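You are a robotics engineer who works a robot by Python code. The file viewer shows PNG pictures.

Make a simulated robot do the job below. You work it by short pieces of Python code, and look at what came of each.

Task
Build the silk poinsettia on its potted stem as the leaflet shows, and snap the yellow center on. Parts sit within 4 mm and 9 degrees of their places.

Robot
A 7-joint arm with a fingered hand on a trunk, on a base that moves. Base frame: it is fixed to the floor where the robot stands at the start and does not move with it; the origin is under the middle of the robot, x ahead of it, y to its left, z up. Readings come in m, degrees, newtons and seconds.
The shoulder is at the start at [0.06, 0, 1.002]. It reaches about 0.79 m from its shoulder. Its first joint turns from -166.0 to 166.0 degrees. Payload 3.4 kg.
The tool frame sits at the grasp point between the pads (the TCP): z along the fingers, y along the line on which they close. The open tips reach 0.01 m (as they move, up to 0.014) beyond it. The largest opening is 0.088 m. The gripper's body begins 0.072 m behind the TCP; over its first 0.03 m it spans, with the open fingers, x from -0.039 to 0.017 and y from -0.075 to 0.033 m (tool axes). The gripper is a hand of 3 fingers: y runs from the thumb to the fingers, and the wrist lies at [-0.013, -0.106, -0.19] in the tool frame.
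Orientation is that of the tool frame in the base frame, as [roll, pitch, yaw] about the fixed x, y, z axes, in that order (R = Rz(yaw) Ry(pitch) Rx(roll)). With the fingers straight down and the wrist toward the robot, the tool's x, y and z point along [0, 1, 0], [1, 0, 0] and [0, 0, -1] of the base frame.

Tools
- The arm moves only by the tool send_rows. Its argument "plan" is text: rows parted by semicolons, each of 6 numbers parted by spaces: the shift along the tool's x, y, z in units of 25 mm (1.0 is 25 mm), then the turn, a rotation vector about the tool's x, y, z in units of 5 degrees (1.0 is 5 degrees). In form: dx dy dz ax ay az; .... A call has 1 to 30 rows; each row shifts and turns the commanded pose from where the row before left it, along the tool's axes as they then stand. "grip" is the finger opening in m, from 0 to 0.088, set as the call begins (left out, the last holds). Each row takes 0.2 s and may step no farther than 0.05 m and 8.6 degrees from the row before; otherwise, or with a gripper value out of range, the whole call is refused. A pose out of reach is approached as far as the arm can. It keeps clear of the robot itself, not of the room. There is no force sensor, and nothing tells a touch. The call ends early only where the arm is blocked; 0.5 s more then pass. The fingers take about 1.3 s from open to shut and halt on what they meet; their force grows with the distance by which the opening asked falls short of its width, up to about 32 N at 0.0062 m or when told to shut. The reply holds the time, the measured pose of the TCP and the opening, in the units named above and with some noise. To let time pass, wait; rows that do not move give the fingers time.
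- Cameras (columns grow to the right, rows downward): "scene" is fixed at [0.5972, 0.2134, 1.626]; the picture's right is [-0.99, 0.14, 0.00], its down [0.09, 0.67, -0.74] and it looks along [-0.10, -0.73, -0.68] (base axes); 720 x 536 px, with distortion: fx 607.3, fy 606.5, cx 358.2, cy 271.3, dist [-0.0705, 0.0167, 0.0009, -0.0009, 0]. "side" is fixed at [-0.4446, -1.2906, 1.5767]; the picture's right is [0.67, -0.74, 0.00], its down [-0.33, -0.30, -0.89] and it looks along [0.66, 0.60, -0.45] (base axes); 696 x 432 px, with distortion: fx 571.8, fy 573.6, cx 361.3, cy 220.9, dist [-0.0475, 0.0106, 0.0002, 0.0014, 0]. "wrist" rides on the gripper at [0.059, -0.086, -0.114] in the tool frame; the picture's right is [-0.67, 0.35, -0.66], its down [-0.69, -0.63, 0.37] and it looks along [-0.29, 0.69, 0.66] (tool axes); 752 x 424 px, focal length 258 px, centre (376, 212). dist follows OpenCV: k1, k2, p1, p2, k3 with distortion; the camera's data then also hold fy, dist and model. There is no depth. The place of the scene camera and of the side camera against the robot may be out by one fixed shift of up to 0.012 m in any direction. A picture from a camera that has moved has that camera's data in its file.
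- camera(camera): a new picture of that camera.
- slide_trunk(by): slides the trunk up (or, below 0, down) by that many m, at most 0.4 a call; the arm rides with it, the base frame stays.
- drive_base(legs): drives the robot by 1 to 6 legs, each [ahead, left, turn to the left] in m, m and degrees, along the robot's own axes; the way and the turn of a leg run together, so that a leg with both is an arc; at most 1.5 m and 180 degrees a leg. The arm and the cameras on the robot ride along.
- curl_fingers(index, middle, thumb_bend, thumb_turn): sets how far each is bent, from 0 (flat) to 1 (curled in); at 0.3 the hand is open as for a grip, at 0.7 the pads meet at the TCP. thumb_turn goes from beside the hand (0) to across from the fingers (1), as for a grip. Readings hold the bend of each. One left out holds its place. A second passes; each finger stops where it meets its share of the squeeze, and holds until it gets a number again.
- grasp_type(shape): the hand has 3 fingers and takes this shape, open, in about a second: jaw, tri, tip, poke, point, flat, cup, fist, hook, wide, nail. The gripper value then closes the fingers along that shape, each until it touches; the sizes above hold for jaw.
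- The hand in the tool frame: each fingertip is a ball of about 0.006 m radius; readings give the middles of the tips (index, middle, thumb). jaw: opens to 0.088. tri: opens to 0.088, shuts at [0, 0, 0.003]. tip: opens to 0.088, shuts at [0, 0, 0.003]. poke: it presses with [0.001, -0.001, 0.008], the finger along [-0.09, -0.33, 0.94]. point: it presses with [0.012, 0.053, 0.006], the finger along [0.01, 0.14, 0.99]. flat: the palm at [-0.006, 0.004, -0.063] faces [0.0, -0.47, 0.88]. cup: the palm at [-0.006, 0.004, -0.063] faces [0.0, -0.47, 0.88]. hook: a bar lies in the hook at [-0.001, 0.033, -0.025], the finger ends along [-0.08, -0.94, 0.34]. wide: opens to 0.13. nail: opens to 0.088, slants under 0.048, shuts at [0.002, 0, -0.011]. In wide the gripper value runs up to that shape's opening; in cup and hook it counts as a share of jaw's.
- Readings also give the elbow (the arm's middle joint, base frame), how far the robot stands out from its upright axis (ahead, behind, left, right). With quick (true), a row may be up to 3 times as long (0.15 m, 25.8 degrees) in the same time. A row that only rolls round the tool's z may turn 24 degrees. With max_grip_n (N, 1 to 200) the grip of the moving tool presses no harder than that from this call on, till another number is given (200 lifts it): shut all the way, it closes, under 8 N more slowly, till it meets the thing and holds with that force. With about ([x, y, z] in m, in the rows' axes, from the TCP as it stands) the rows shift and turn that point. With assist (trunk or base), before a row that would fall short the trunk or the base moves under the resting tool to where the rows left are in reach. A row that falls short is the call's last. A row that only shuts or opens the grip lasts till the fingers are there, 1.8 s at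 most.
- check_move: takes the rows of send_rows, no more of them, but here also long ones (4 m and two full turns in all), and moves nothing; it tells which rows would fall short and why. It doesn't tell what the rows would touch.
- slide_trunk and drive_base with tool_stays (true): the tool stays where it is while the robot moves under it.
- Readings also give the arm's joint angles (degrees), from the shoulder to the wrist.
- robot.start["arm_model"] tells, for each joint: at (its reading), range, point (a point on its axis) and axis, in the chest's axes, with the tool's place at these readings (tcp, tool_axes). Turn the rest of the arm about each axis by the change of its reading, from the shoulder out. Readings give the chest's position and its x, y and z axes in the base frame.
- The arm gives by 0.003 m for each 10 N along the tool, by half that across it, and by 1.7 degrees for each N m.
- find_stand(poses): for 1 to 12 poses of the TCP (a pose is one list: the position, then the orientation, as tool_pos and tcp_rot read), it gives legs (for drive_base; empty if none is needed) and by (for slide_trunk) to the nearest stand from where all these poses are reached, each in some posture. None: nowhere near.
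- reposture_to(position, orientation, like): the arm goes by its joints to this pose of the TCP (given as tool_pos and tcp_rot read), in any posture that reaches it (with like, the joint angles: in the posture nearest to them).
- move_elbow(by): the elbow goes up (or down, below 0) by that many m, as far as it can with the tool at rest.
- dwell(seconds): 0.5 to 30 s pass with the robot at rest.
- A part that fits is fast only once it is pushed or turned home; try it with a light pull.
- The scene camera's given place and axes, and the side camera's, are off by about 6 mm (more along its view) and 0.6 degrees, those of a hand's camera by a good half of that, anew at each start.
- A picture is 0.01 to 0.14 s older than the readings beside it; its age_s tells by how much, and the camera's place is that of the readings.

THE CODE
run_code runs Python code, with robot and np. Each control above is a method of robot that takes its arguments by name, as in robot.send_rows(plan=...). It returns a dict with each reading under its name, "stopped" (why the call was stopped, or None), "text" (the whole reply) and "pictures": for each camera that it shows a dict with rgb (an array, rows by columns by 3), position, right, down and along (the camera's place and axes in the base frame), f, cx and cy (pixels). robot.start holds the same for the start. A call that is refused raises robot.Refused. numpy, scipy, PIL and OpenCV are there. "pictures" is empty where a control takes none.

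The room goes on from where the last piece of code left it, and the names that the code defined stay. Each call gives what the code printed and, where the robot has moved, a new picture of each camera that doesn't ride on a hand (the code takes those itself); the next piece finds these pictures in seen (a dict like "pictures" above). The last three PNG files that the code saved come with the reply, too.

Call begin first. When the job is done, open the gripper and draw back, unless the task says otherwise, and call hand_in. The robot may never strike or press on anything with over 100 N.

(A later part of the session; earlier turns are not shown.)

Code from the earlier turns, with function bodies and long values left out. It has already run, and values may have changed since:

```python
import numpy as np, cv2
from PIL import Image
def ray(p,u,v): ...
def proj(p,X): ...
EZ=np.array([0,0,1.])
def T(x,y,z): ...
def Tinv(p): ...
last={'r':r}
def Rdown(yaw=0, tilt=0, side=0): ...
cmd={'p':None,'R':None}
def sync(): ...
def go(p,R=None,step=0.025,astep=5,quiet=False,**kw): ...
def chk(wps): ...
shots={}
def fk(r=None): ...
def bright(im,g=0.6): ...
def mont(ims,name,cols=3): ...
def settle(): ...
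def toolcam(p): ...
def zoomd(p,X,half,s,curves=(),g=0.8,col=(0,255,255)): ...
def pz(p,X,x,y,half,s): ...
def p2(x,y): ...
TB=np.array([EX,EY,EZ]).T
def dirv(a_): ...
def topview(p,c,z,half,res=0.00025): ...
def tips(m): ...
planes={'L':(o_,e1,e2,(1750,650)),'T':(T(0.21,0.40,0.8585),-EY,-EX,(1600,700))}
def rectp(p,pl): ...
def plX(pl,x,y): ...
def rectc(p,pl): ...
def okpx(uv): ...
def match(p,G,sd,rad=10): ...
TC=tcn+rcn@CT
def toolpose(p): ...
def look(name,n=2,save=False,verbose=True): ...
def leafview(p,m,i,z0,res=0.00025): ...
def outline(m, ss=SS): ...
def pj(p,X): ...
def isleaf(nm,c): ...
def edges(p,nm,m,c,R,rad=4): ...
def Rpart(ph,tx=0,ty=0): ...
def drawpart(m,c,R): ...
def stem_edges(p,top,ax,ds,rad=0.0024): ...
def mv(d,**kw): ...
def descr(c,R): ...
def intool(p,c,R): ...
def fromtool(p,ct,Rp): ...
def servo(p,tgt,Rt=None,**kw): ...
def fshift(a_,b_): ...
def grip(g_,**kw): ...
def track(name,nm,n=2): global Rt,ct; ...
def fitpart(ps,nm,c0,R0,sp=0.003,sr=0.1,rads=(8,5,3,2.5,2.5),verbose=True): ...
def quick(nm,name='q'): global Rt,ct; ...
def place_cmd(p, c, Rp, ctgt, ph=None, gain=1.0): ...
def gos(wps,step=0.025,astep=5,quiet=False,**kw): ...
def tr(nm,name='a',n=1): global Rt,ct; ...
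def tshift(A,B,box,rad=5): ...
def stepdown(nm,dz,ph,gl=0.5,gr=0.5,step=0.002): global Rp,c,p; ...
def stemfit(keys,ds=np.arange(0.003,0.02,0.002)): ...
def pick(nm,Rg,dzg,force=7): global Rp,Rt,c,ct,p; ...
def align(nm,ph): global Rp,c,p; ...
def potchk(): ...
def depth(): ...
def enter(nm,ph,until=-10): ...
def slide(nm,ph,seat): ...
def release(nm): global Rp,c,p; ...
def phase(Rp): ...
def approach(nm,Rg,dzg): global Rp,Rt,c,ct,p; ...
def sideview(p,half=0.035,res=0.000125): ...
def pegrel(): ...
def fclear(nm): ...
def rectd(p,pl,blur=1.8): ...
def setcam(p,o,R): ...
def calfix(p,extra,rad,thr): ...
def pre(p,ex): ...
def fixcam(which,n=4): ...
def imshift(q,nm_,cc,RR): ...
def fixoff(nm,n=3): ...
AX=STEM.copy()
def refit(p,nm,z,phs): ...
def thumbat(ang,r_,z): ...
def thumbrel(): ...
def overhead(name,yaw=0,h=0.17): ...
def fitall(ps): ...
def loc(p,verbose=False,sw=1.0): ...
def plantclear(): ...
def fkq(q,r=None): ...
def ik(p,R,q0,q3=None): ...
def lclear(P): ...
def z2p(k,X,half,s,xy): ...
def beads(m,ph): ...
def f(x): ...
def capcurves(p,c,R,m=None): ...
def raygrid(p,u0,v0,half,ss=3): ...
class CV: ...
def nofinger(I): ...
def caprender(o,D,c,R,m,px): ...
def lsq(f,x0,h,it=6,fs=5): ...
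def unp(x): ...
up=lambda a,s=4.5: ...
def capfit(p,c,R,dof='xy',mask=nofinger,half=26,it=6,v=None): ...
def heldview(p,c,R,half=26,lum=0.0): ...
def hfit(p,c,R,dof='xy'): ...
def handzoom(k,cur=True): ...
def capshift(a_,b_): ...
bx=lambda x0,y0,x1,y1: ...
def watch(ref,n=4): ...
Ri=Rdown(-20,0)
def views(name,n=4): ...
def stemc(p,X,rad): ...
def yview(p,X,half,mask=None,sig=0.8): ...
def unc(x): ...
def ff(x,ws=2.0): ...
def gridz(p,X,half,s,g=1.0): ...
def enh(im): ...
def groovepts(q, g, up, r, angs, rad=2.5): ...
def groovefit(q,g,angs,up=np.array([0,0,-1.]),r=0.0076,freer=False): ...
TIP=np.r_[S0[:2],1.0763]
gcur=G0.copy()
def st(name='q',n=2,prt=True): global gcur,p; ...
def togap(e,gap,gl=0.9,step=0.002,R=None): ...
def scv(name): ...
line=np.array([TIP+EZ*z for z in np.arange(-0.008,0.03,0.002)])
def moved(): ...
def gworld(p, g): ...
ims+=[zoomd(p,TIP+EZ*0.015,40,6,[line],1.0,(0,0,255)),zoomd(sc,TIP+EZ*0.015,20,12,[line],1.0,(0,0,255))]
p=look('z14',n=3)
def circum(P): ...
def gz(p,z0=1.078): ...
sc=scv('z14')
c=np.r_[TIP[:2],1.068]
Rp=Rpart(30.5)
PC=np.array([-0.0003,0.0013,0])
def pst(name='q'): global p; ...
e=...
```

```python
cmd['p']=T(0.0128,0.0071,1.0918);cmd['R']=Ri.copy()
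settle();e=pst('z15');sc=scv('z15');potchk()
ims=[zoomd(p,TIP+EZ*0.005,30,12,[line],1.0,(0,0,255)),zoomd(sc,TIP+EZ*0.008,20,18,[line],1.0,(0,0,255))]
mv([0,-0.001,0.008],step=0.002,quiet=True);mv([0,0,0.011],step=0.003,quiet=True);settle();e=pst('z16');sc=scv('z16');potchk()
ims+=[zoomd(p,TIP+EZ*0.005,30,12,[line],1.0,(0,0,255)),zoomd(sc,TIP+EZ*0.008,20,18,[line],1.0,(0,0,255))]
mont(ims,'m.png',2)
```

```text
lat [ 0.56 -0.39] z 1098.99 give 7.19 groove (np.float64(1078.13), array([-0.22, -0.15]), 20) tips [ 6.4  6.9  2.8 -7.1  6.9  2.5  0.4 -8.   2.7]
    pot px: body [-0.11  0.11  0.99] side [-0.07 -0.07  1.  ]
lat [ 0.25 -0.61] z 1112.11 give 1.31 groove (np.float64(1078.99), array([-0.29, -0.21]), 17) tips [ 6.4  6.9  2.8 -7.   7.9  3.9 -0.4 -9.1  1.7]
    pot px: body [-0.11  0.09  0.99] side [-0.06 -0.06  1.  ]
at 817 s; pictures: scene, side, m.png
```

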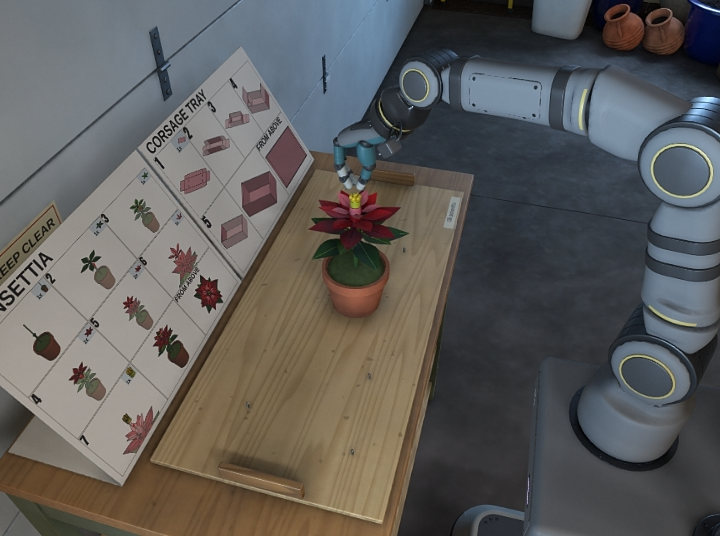

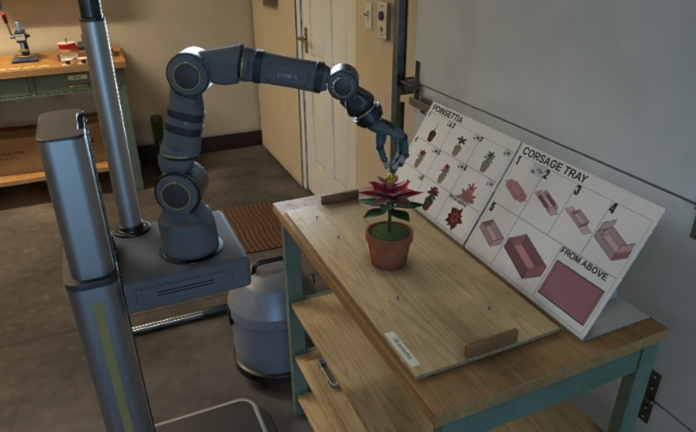

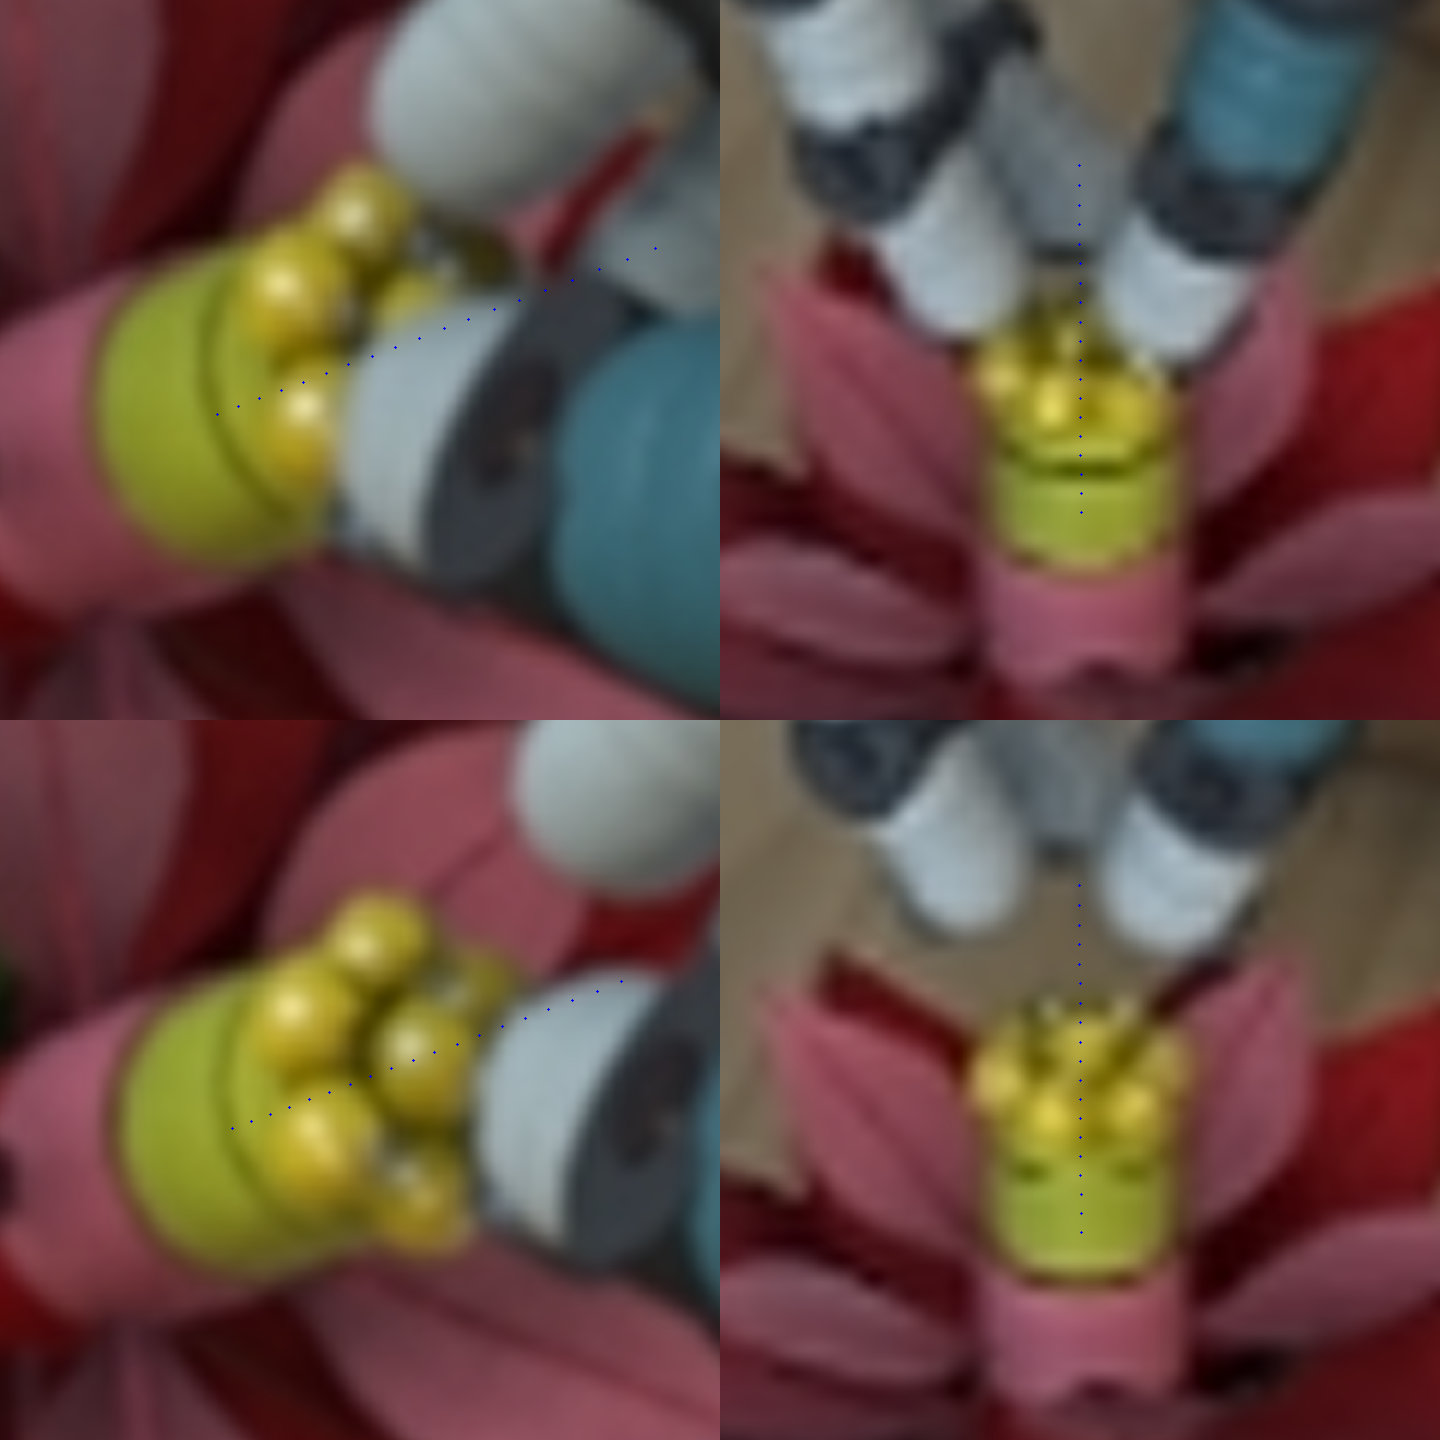

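```python
grip(0.026,max_grip_n=10);PC=np.array([0.0003,0.0014,0]);e=pst()
for z_ in (1100,1090,1083,1080):
    togap(e,z_,gl=0.8,step=0.003);e=pst()
if np.hypot(*e[:2])>0.5:
    togap(e,1080,gl=0.7);e=pst()
grip(0.0128,max_grip_n=6);settle();e=pst('z17');sc=scv('z17');potchk()
mont([zoomd(p,TIP,30,12,[line],1.0,(0,0,255)),zoomd(sc,TIP,15,24,[line],1.0,(0,0,255))],'m.png',2)
```

```text
grip 0.0255 [[0.0073, 0.0191, 0.0031], [-0.0072, 0.0189, 0.0038], [-0.0006, -0.0188, 0.0019]]
lat [0.52 0.14] z 1111.98 give 1.18 groove (np.float64(1078.65), array([-0.28, -0.19]), 20) tips [  7.3  19.1   3.1  -7.2  18.9   3.8  -0.6 -18.8   1.9]
lat [-0.51  0.09] z 1100.78 give 1.96 groove (np.float64(1078.78), array([-0.2 , -0.15]), 23) tips [  7.3  19.1   3.1  -7.2  18.9   3.8  -0.6 -18.8   1.9]
lat [-0.05 -1.52] z 1090.04 give 2.0 groove (np.float64(1079.02), array([-0.34, -0.25]), 24) tips [  7.3  19.1   3.1  -7.2  18.9   3.8  -0.6 -18.8   1.9]
lat [1.04 0.79] z 1083.05 give 2.05 groove (np.float64(1078.86), array([-0.14, -0.09]), 18) tips [  7.3  19.1   3.1  -7.2  18.9   3.8  -0.6 -18.8   1.9]
lat [-0.35  0.2 ] z 1079.74 give 1.79 groove (np.float64(1078.7), array([-0.19, -0.14]), 23) tips [  7.3  19.1   3.1  -7.2  18.9   3.8  -0.6 -18.8   1.9]
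grip 0.0141 [[0.0071, 0.0112, 0.0032], [-0.0066, 0.0111, 0.003], [0.0002, -0.0112, 0.0014]]
lat [-0.12 -0.11] z 1079.63 give 1.69 groove (np.float64(1078.95), array([0.08, 0.06]), 15) tips [  7.1  11.2   3.2  -6.6  11.1   3.    0.2 -11.2   1.4]
    pot px: body [-0.1   0.11  0.99] side [-0.09 -0.07  1.  ]
at 827 s; pictures: scene, side, m.png
```

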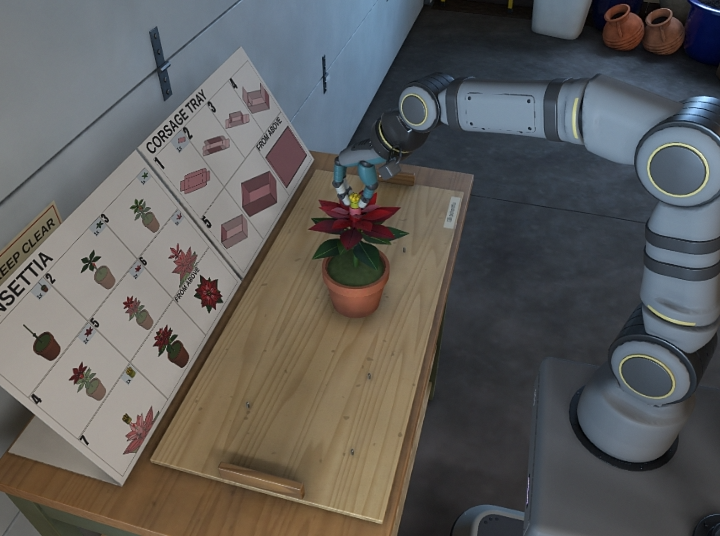

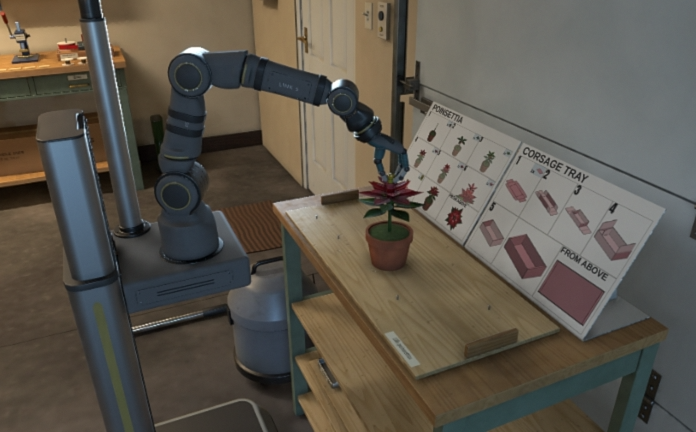

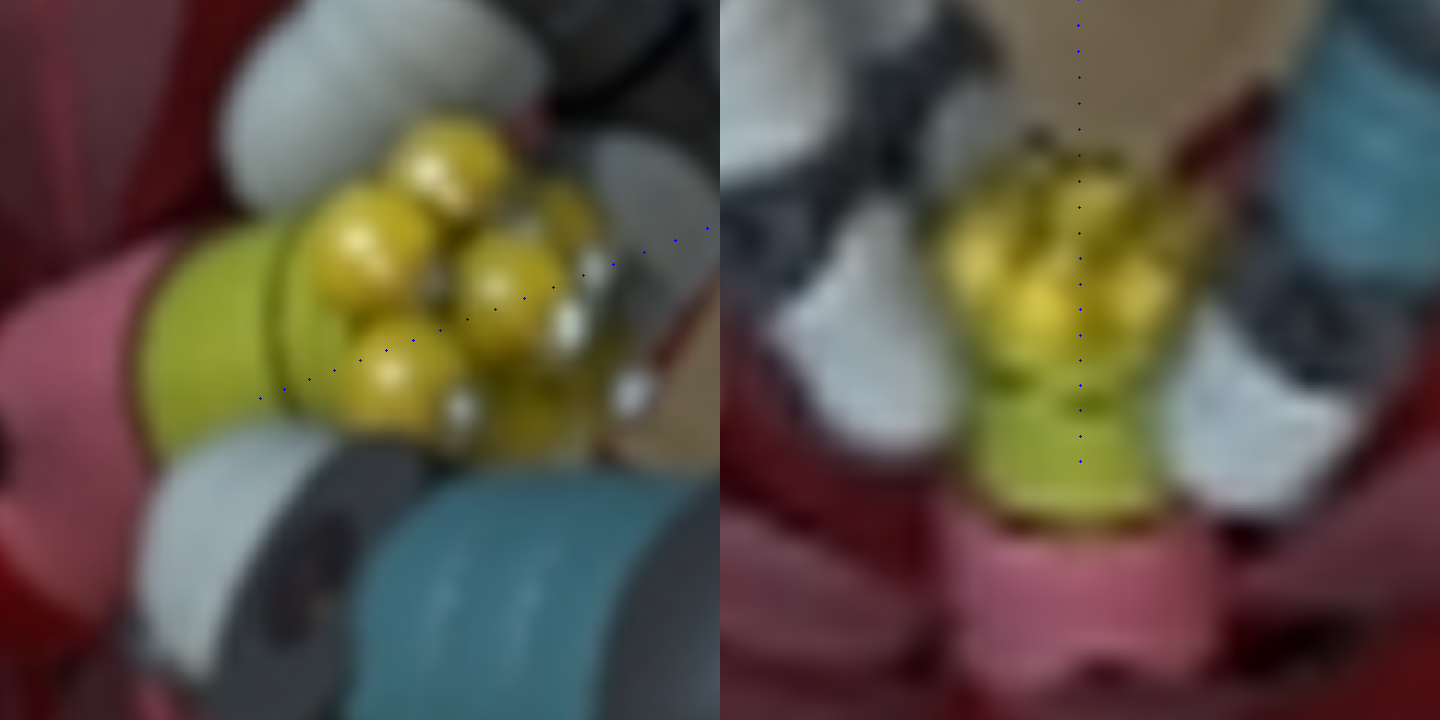

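```python
for it in range(5):
    mv([0,0,0.001],quiet=True);settle();e=pst('z18');potchk()
    if gz(p)[0]>1080.6: break
sc=scv('z18')
mont([zoomd(p,TIP,30,12,[line],1.0,(0,0,255)),zoomd(sc,TIP,15,24,[line],1.0,(0,0,255))],'m.png',2)
```

```text
lat [-0.1 -0.2] z 1080.23 give 1.28 groove (np.float64(1078.65), array([0.04, 0.03]), 15) tips [  7.   10.7   3.5  -7.4  10.    2.7   0.1 -11.8   1.8]
    pot px: body [-0.11  0.12  0.99] side [-0.08 -0.08  1.  ]
lat [-0.13 -0.75] z 1080.95 give 1.01 groove (np.float64(1078.48), array([-0.14, -0.1 ]), 17) tips [  6.4  11.2   2.7  -7.   11.4   3.3  -0.1 -12.5   2.2]
    pot px: body [-0.11  0.11  0.99] side [-0.08 -0.07  1.  ]
lat [-0.16 -0.75] z 1082.29 give 1.35 groove (np.float64(1078.62), array([-0.04, -0.03]), 16) tips [  6.4  11.2   2.7  -6.8  10.8   4.5   1.1 -13.4   1.6]
    pot px: body [-0.1   0.12  0.99] side [-0.09 -0.08  1.  ]
lat [-0.29 -0.63] z 1083.37 give 1.43 groove (np.float64(1078.71), array([-0.02, -0.01]), 15) tips [  6.9  12.1   3.   -7.4  11.    2.7   0.1 -11.3   2.2]
    pot px: body [-0.12  0.12  0.99] side [-0.09 -0.08  1.  ]
lat [-0.29 -0.58] z 1083.98 give 1.03 groove (np.float64(1078.83), array([-0.01, -0.01]), 17) tips [  7.1  13.2   4.1  -6.5  11.2   3.7  -0.3 -13.1   2.1]
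    pot px: body [-0.1   0.12  0.99] side [-0.1  -0.08  1.  ]
at 834 s; pictures: scene, side, m.png
```

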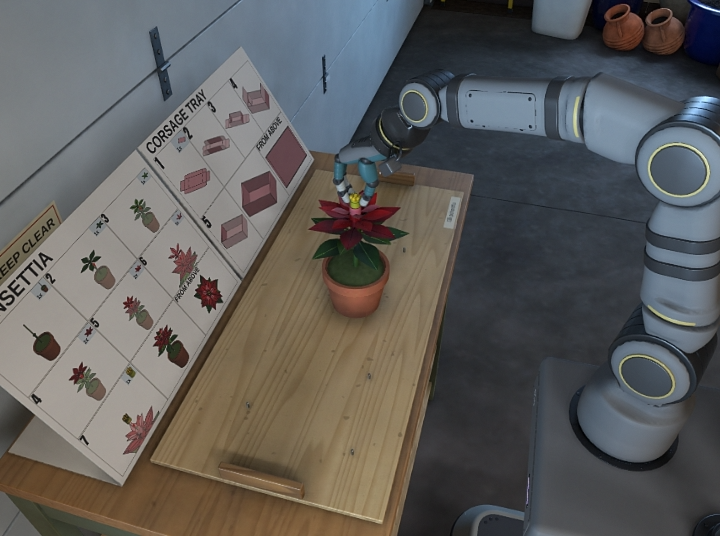

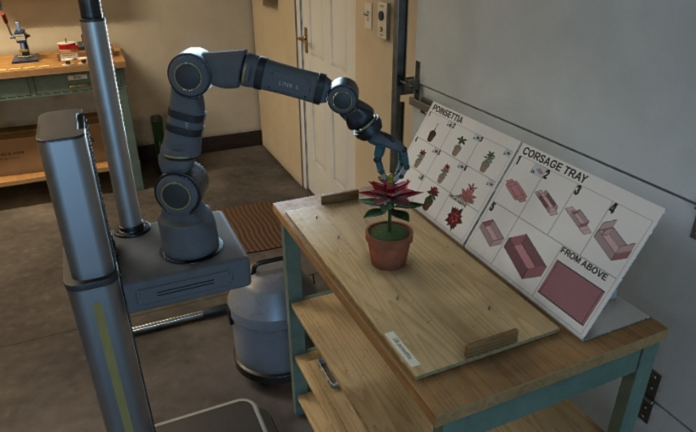

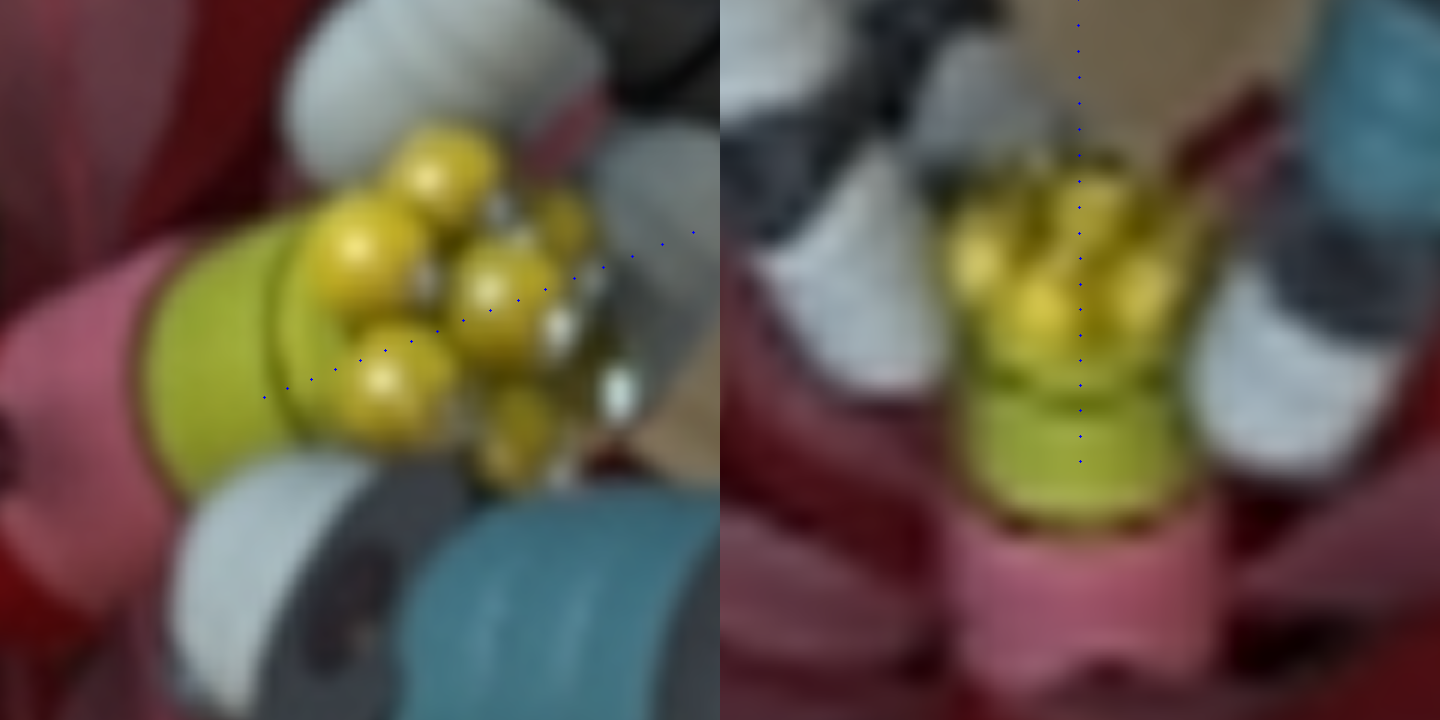

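```python
grip(0.03);mv([0,0,0.035],step=0.005,quiet=True);settle();pa=look('f0',n=3)
print(gz(pa))
grip(0.06)
po=overhead('f1',-20,0.17);print(gz(pa))
fitall([pa,po]);potchk()
tv=topview(po,AX,1.05,0.1);Image.fromarray(bright(tv,0.8)).save('top.png')
tv=topview(po,TIP,1.0845,0.016,0.00004);Image.fromarray(bright(tv,0.9)).save('cap.png')
```

```text
grip 0.0287 [[0.0066, 0.0217, 0.0045], [-0.0072, 0.021, 0.0042], [0.0003, -0.0208, 0.002]]
loc n 105 med 0.08 d mm [-0.6   1.   -0.62] rot [ 0.08 -0.07 -0.02]
f0 tool(true) [  10.41    4.79 1119.26] vs cmd [-1.59 -1.72  1.31] rot vs cmd [-0.03  0.07  0.13]
(np.float64(1078.78), array([-0.36, -0.25]), 21)
grip 0.0602 [[0.0072, 0.0357, 0.0042], [-0.007, 0.035, 0.0035], [0.0, -0.0358, 0.003]]
[ 0.0487 -0.0735  1.1276]
at [ 0.0483 -0.0757  1.1306] err mm [-0.4 -2.3  3. ] grip 0.0602 j [35.1, 20.9, 3.2, 71.5, 7.9, 51.7, -15.2]
loc n 93 med 0.07 d mm [ 0.89  1.51 -0.5 ] rot [-0.03 -0.   -0.01]
f1 tool(true) [  48.21  -74.32 1129.6 ] vs cmd [-0.5  -0.86  1.98] rot vs cmd [-0.08  0.12  0.06]
(np.float64(1078.78), array([-0.36, -0.25]), 21)
fit dg n 64 med 0.16 c [  12.53    3.72 1015.11] ph -16.8 axis lean(ex,ey) [ 2.24 -3.08]
fit lg n 15 med 0.11 c [  12.84    3.6  1029.41] ph 13.6 axis lean(ex,ey) [-0.71 -4.14]
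fit dr n 211 med 0.32 c [  12.05    4.62 1042.92] ph 36.0 axis lean(ex,ey) [ 0.39 -0.66]
fit rd n 330 med 0.39 c [  12.28    4.47 1056.64] ph 8.4 axis lean(ex,ey) [-0.04 -0.01]
fit pk n 348 med 0.2 c [  12.45    4.84 1069.85] ph -30.9 axis lean(ex,ey) [-0.11  0.67]
    pot px: body [-0.09  0.11  0.99] side [-0.1  -0.06  1.  ]
at 842 s; pictures: scene, side, top.png, cap.png
```

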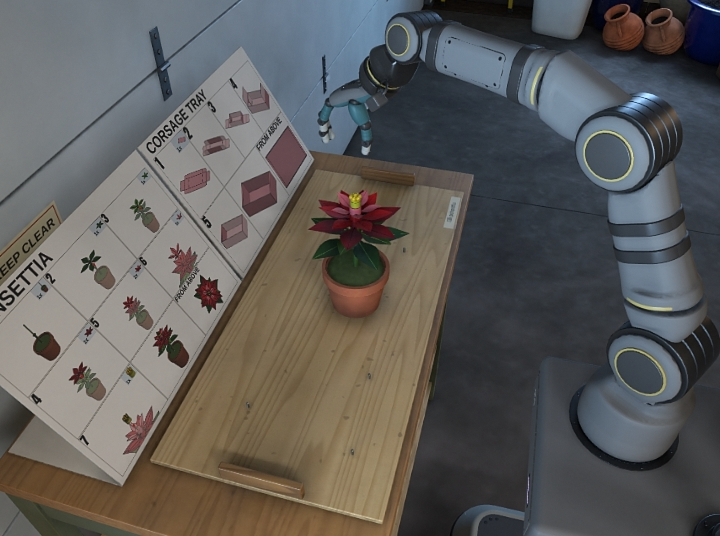

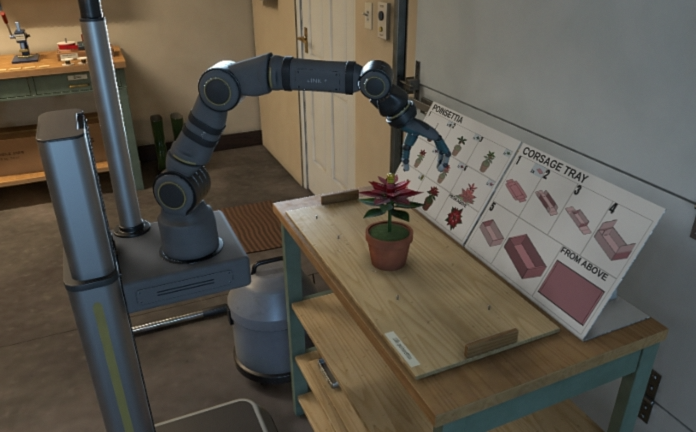

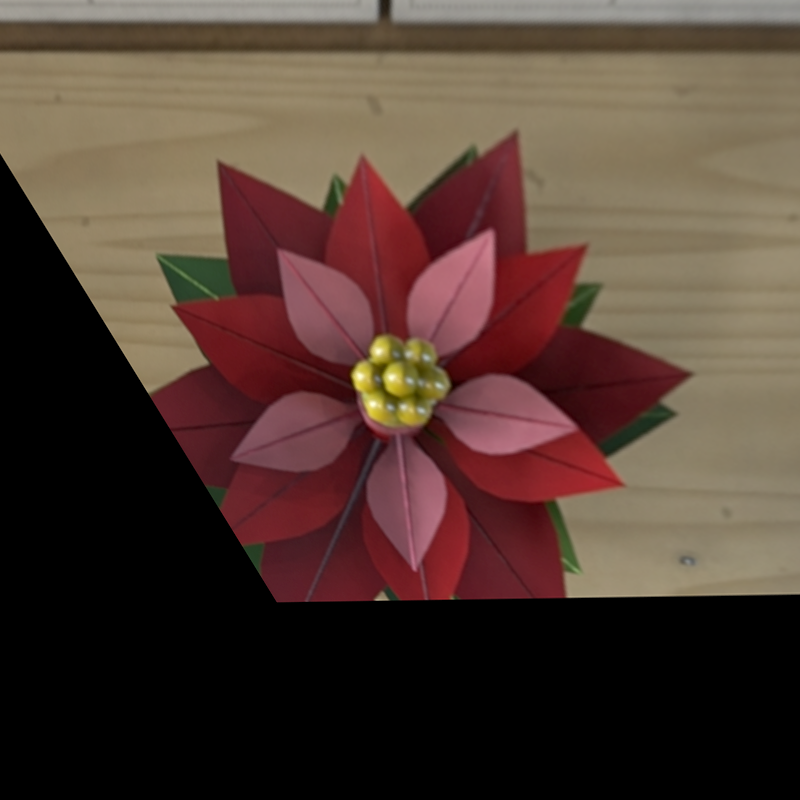

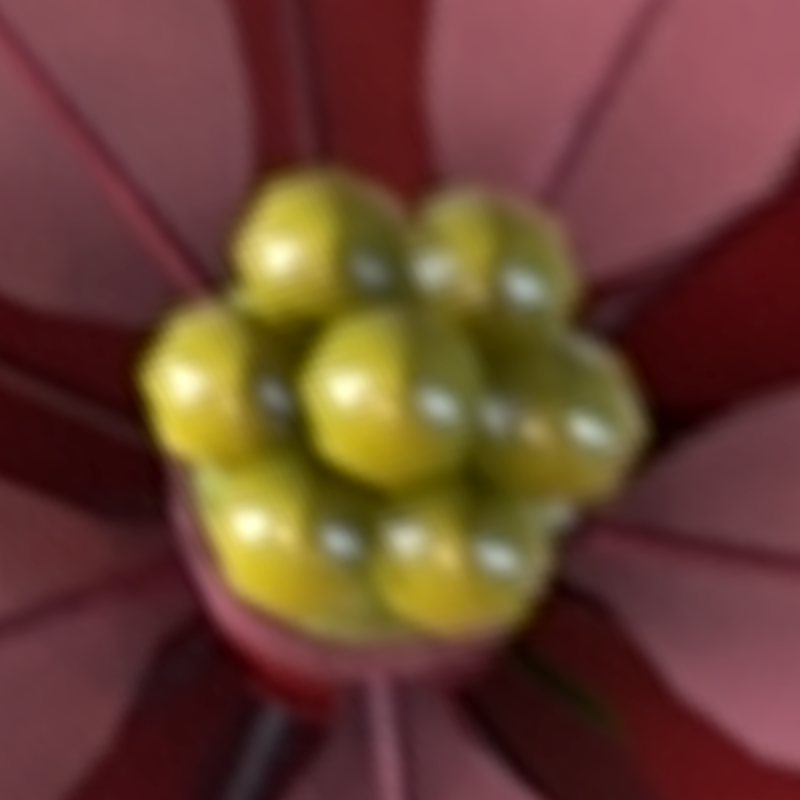

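```python
R_=Rdown(-20,-25);camt=np.r_[AX[:2],1.30];t_=camt-R_@TC;print(Tinv(t_));chk([(t_,R_)])
go(t_,R_,step=0.015,astep=3);settle();pf=look('f2',n=4)
A_=bright(topview(pf,AX,1.04,0.1,0.00028),0.75)
G_=rectc(shots['y5'],'L')
q=shots['y5'];o_,d_=ray(q,188/2,311/2);po_,e1,e2,_=planes['L'];n_=np.cross(e1,e2);Xl=o_+d_*((po_-o_)@n_)/(d_@n_)
def leafcrop(q,half,n):
    t=np.linspace(-half,half,n);a,b_=np.meshgrid(t,t);X=Xl+a[...,None]*e1+b_[...,None]*e2;uv=proj(q,X.reshape(-1,3)).reshape(n,n,2).astype(np.float32);return cv2.remap(q['rgb'],uv[...,0],uv[...,1],cv2.INTER_CUBIC)
n=A_.shape[0]
mont([A_,bright(leafcrop(shots['y4'],0.042,n),0.7),bright(cv2.resize(topview(pf,TIP,1.0845,0.02,0.00005),(n,n)),0.9),bright(leafcrop(shots['y8'],0.009,n),0.7)],'m.png',2)
fitall([pa,po,pf])
```

```text
[ 0.0209 -0.0633  1.164 ]
would fall short: row 1 (row 1: the arm is stretched; short by 0.006 m and 4.0 degrees; no clear posture reaches the last pose from here; it does with the base 0.1 m ahead and 0.0 to the left; it does with the tool turned by [0.0, -29.0, -9.0] degrees about the base axes; with assist the robot looks for a place from which the rows are in reach)
fingertips at the last pose, as now bent (base frame): [[0.515, -0.62, 1.148], [0.505, -0.629, 1.148], [0.463, -0.581, 1.179]]
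at [ 0.0229 -0.0672  1.1601] err mm [ 2.  -3.9 -3.9] grip 0.0602 j [32.1, 49.4, 3.4, 14.7, 0.0, 100.4, -10.1]
loc n 80 med 0.09 d mm [-0.43  0.35 -0.53] rot [-0.02 -0.01  0.  ]
f2 tool(true) [  22.85  -66.08 1158.7 ] vs cmd [ 1.98 -2.74 -5.3 ] rot vs cmd [-1.33 -3.4   0.18]
fit dg n 109 med 0.14 c [  12.63    3.81 1015.3 ] ph -16.8 axis lean(ex,ey) [ 0.77 -1.26]
fit lg n 27 med 0.08 c [  12.64    4.36 1029.08] ph 13.5 axis lean(ex,ey) [ 1.04 -1.77]
fit dr n 357 med 0.37 c [  12.21    4.54 1042.53] ph 36.0 axis lean(ex,ey) [ 0.25 -0.55]
fit rd n 509 med 0.42 c [  12.34    4.37 1056.43] ph 8.5 axis lean(ex,ey) [-0.11 -0.05]
fit pk n 548 med 0.26 c [  12.52    4.77 1069.66] ph -30.9 axis lean(ex,ey) [-0.23  0.76]
at 845 s; pictures: scene, side, m.png
```

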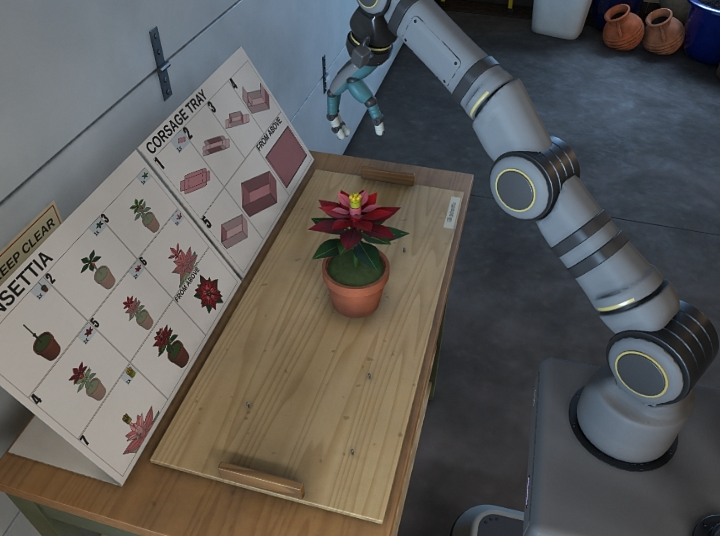

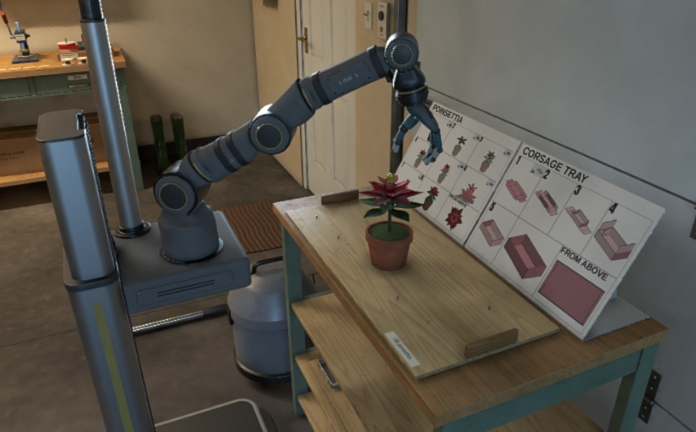

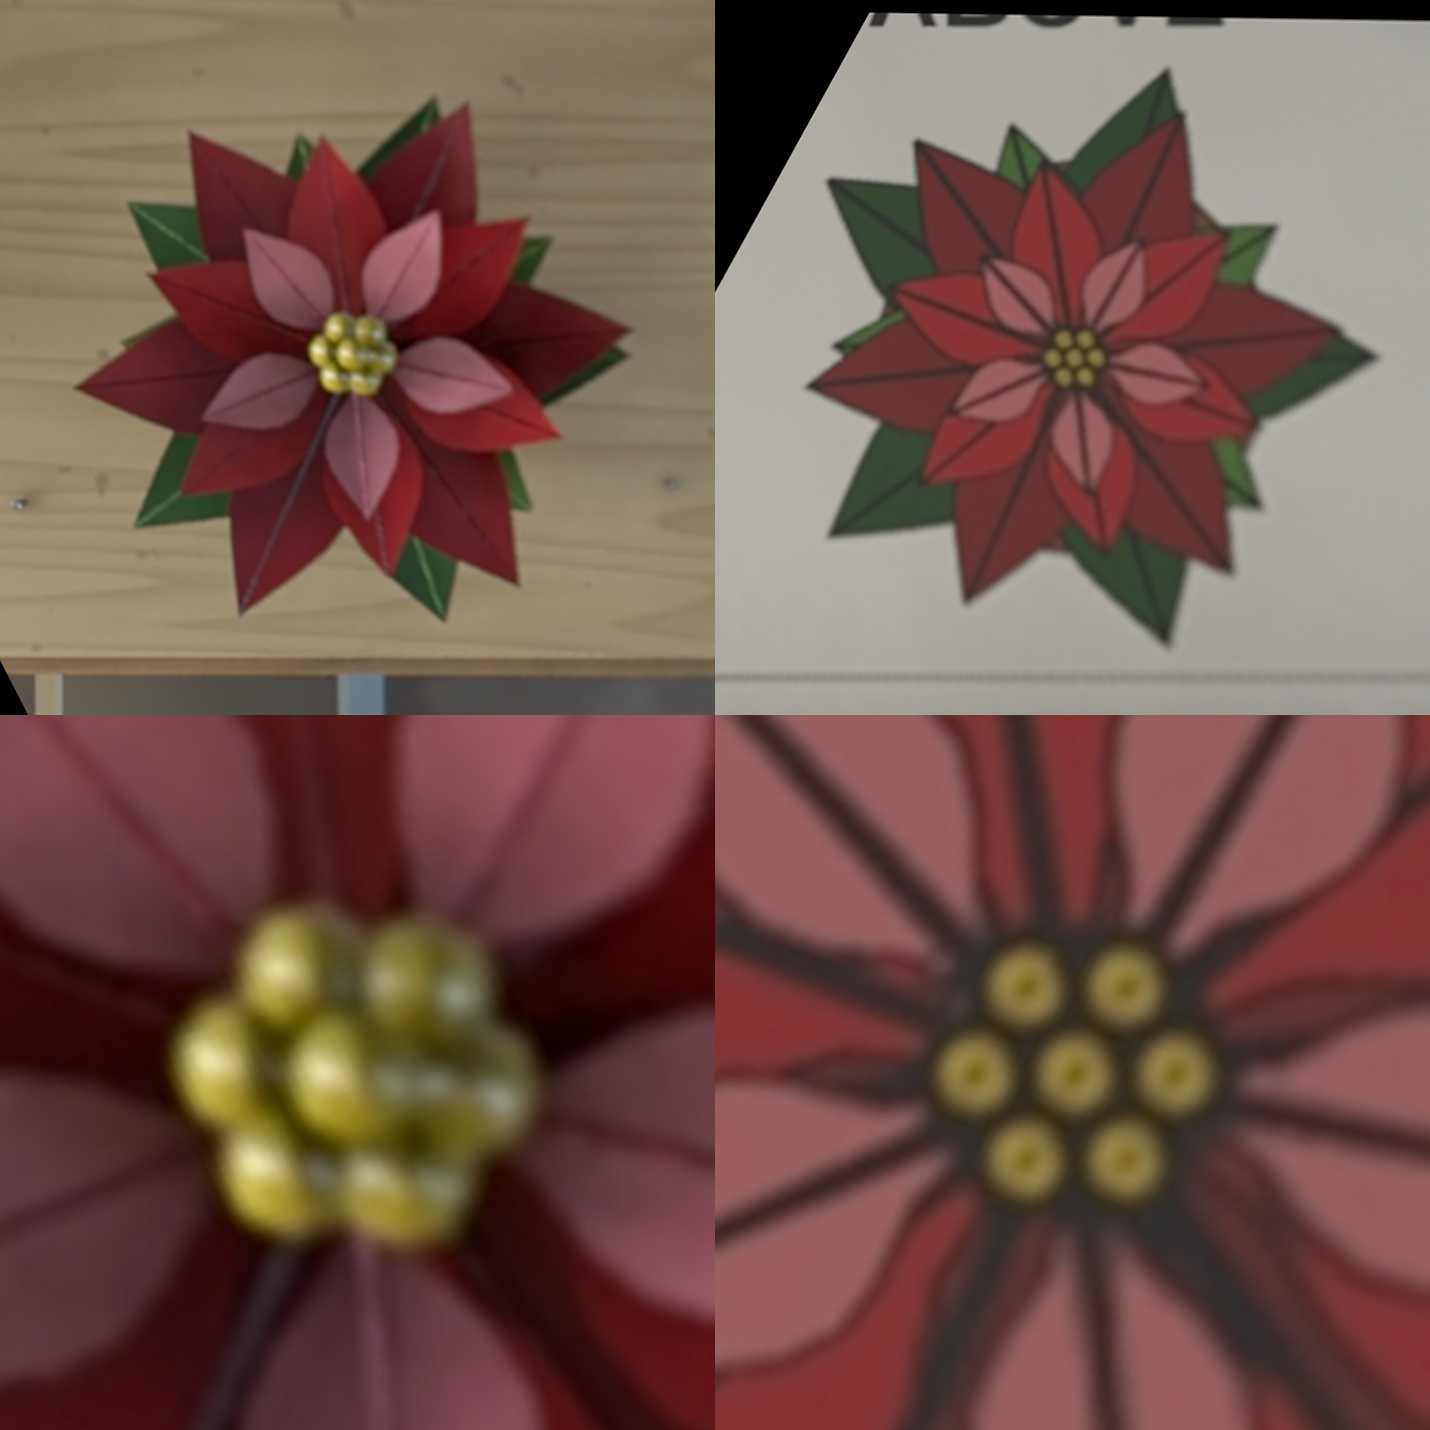

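```python
sync();wps=[(T(-0.05,-0.07,1.17),Rdown(-20,-10)),(T(-0.15,-0.09,1.17),Rdown(-20,0))];chk(wps)
gos(wps,step=0.015,astep=3);grip(0.08);r=robot.dwell(seconds=3);last['r']=r
pe=look('f3',n=3,save=True);print(lclear(fk()));potchk()
sc=fixcam('scene',4);sd_=fixcam('side',4)
mont([zoomd(sc,AX-EZ*0.03,60,6),zoomd(sd_,AX-EZ*0.03,45,8)],'m.png',2)
```

```text
every row is in reach
fingertips at the last pose, as now bent (base frame): [[0.353, -0.577, 1.167], [0.343, -0.588, 1.167], [0.296, -0.533, 1.168]]
at [-0.1504 -0.0881  1.171 ] err mm [-0.4  1.9  1. ] grip 0.0602 j [49.1, -10.0, -5.7, 100.5, 22.2, 59.7, -40.7]
grip 0.0808 [[0.0068, 0.0463, 0.0047], [-0.0071, 0.0455, 0.004], [-0.0001, -0.046, 0.002]]
loc n 77 med 0.07 d mm [-0.03  0.13  0.05] rot [-0.07 -0.05 -0.06]
f3 tool(true) [-150.36  -87.26 1169.54] vs cmd [-0.36  2.74 -0.46] rot vs cmd [ 0.07  0.01 -0.14]
[0.456 0.371 0.307 0.21 ]
    pot px: body [-0.09  0.12  0.99] side [-0.08 -0.08  1.  ]
at 853 s; pictures: scene, side, f3.png, m.png
```

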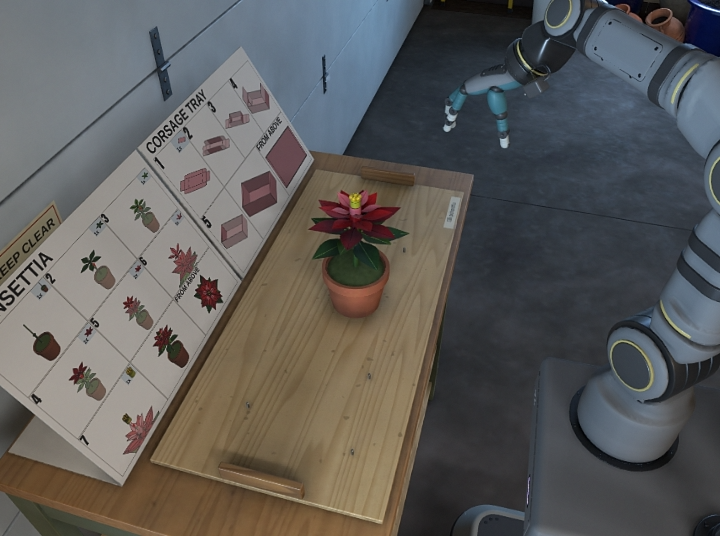

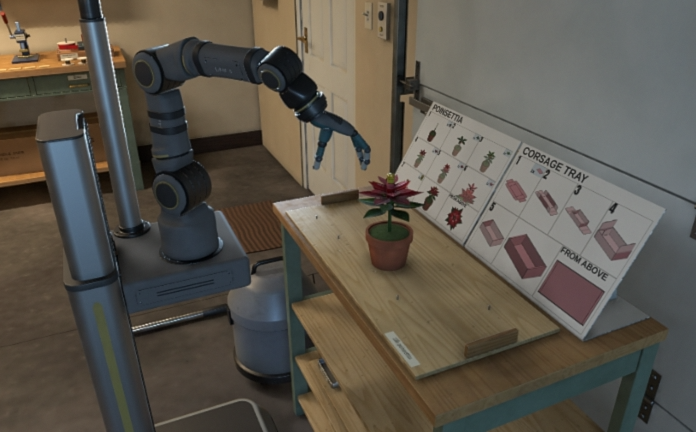

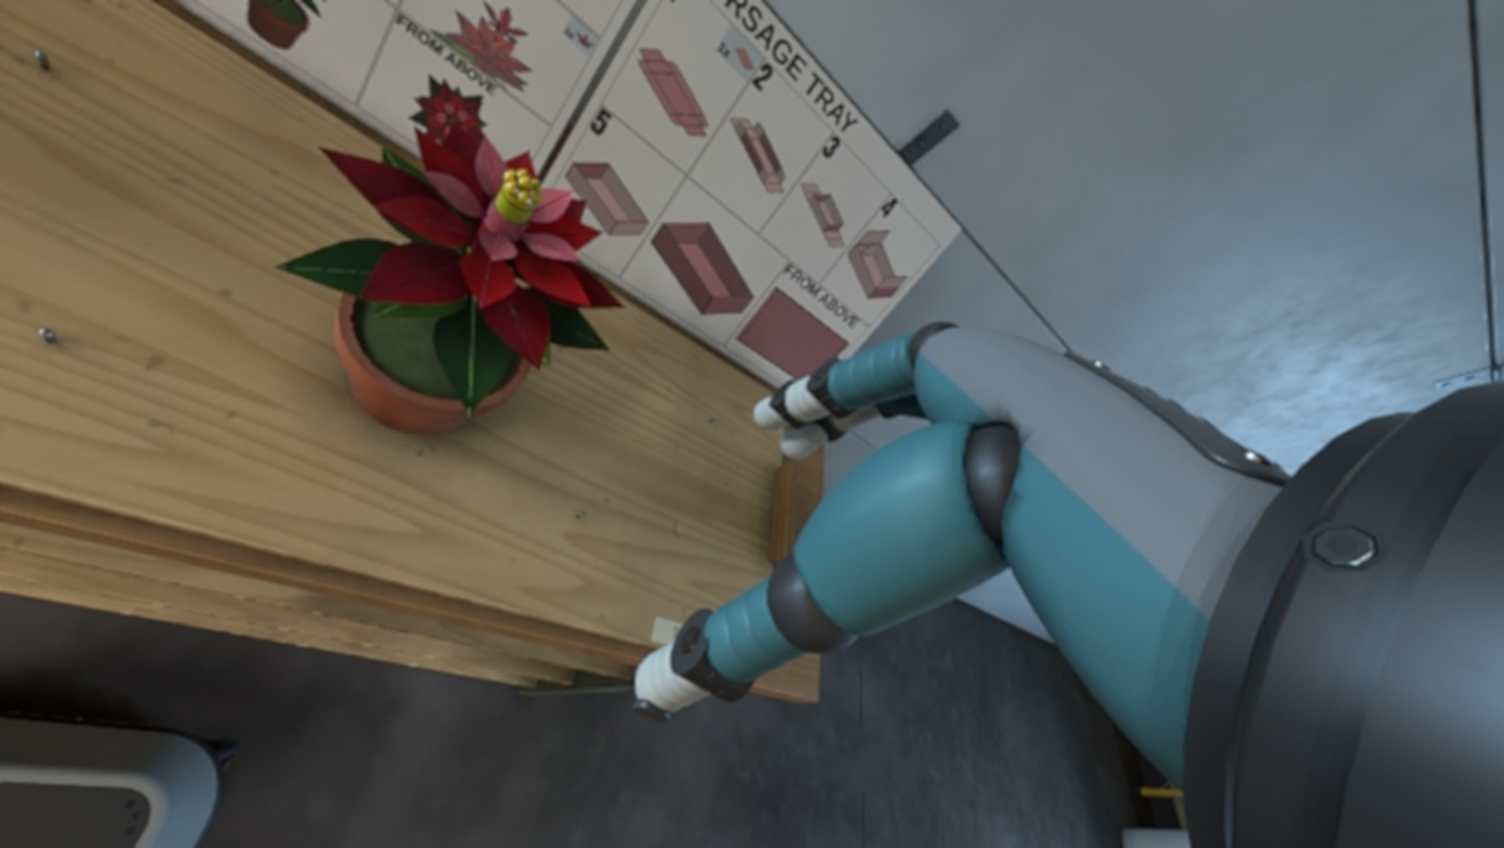

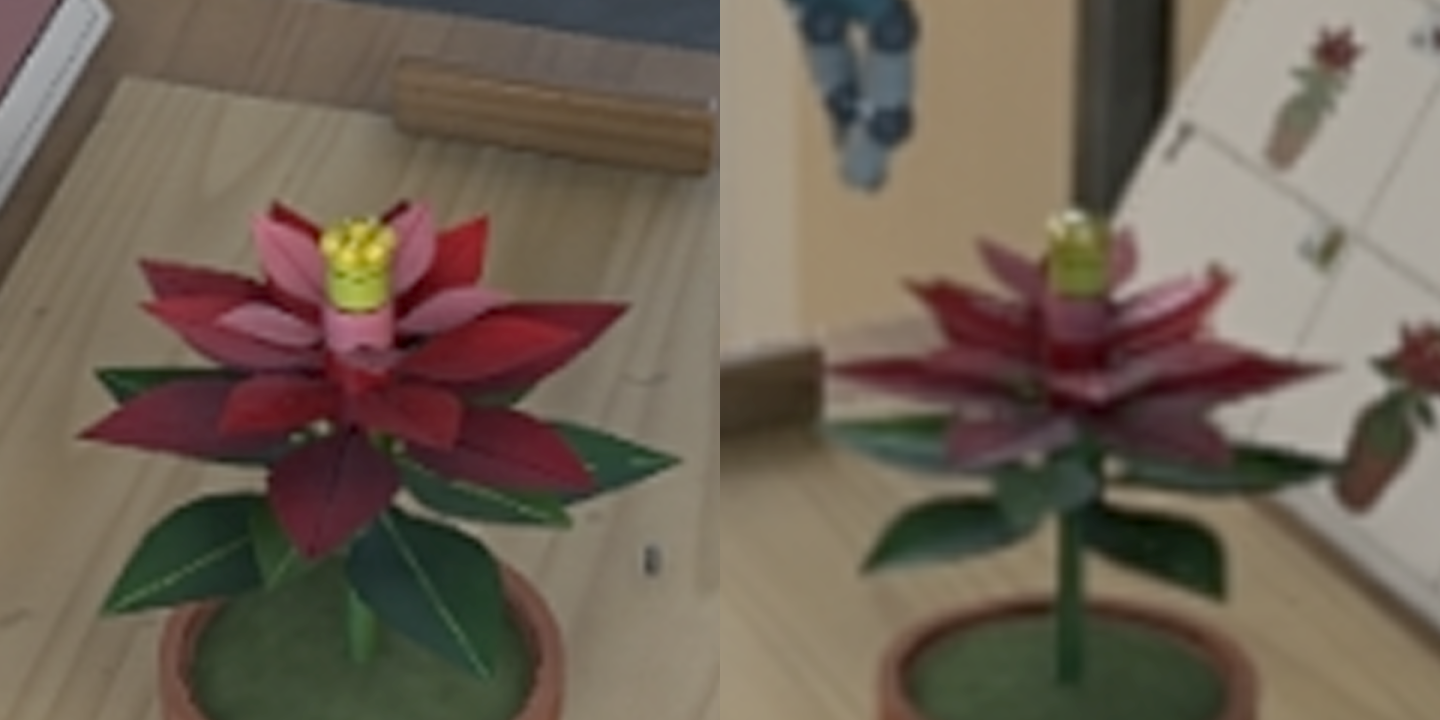

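Request:
hand_in()

```text
Handed in.
```

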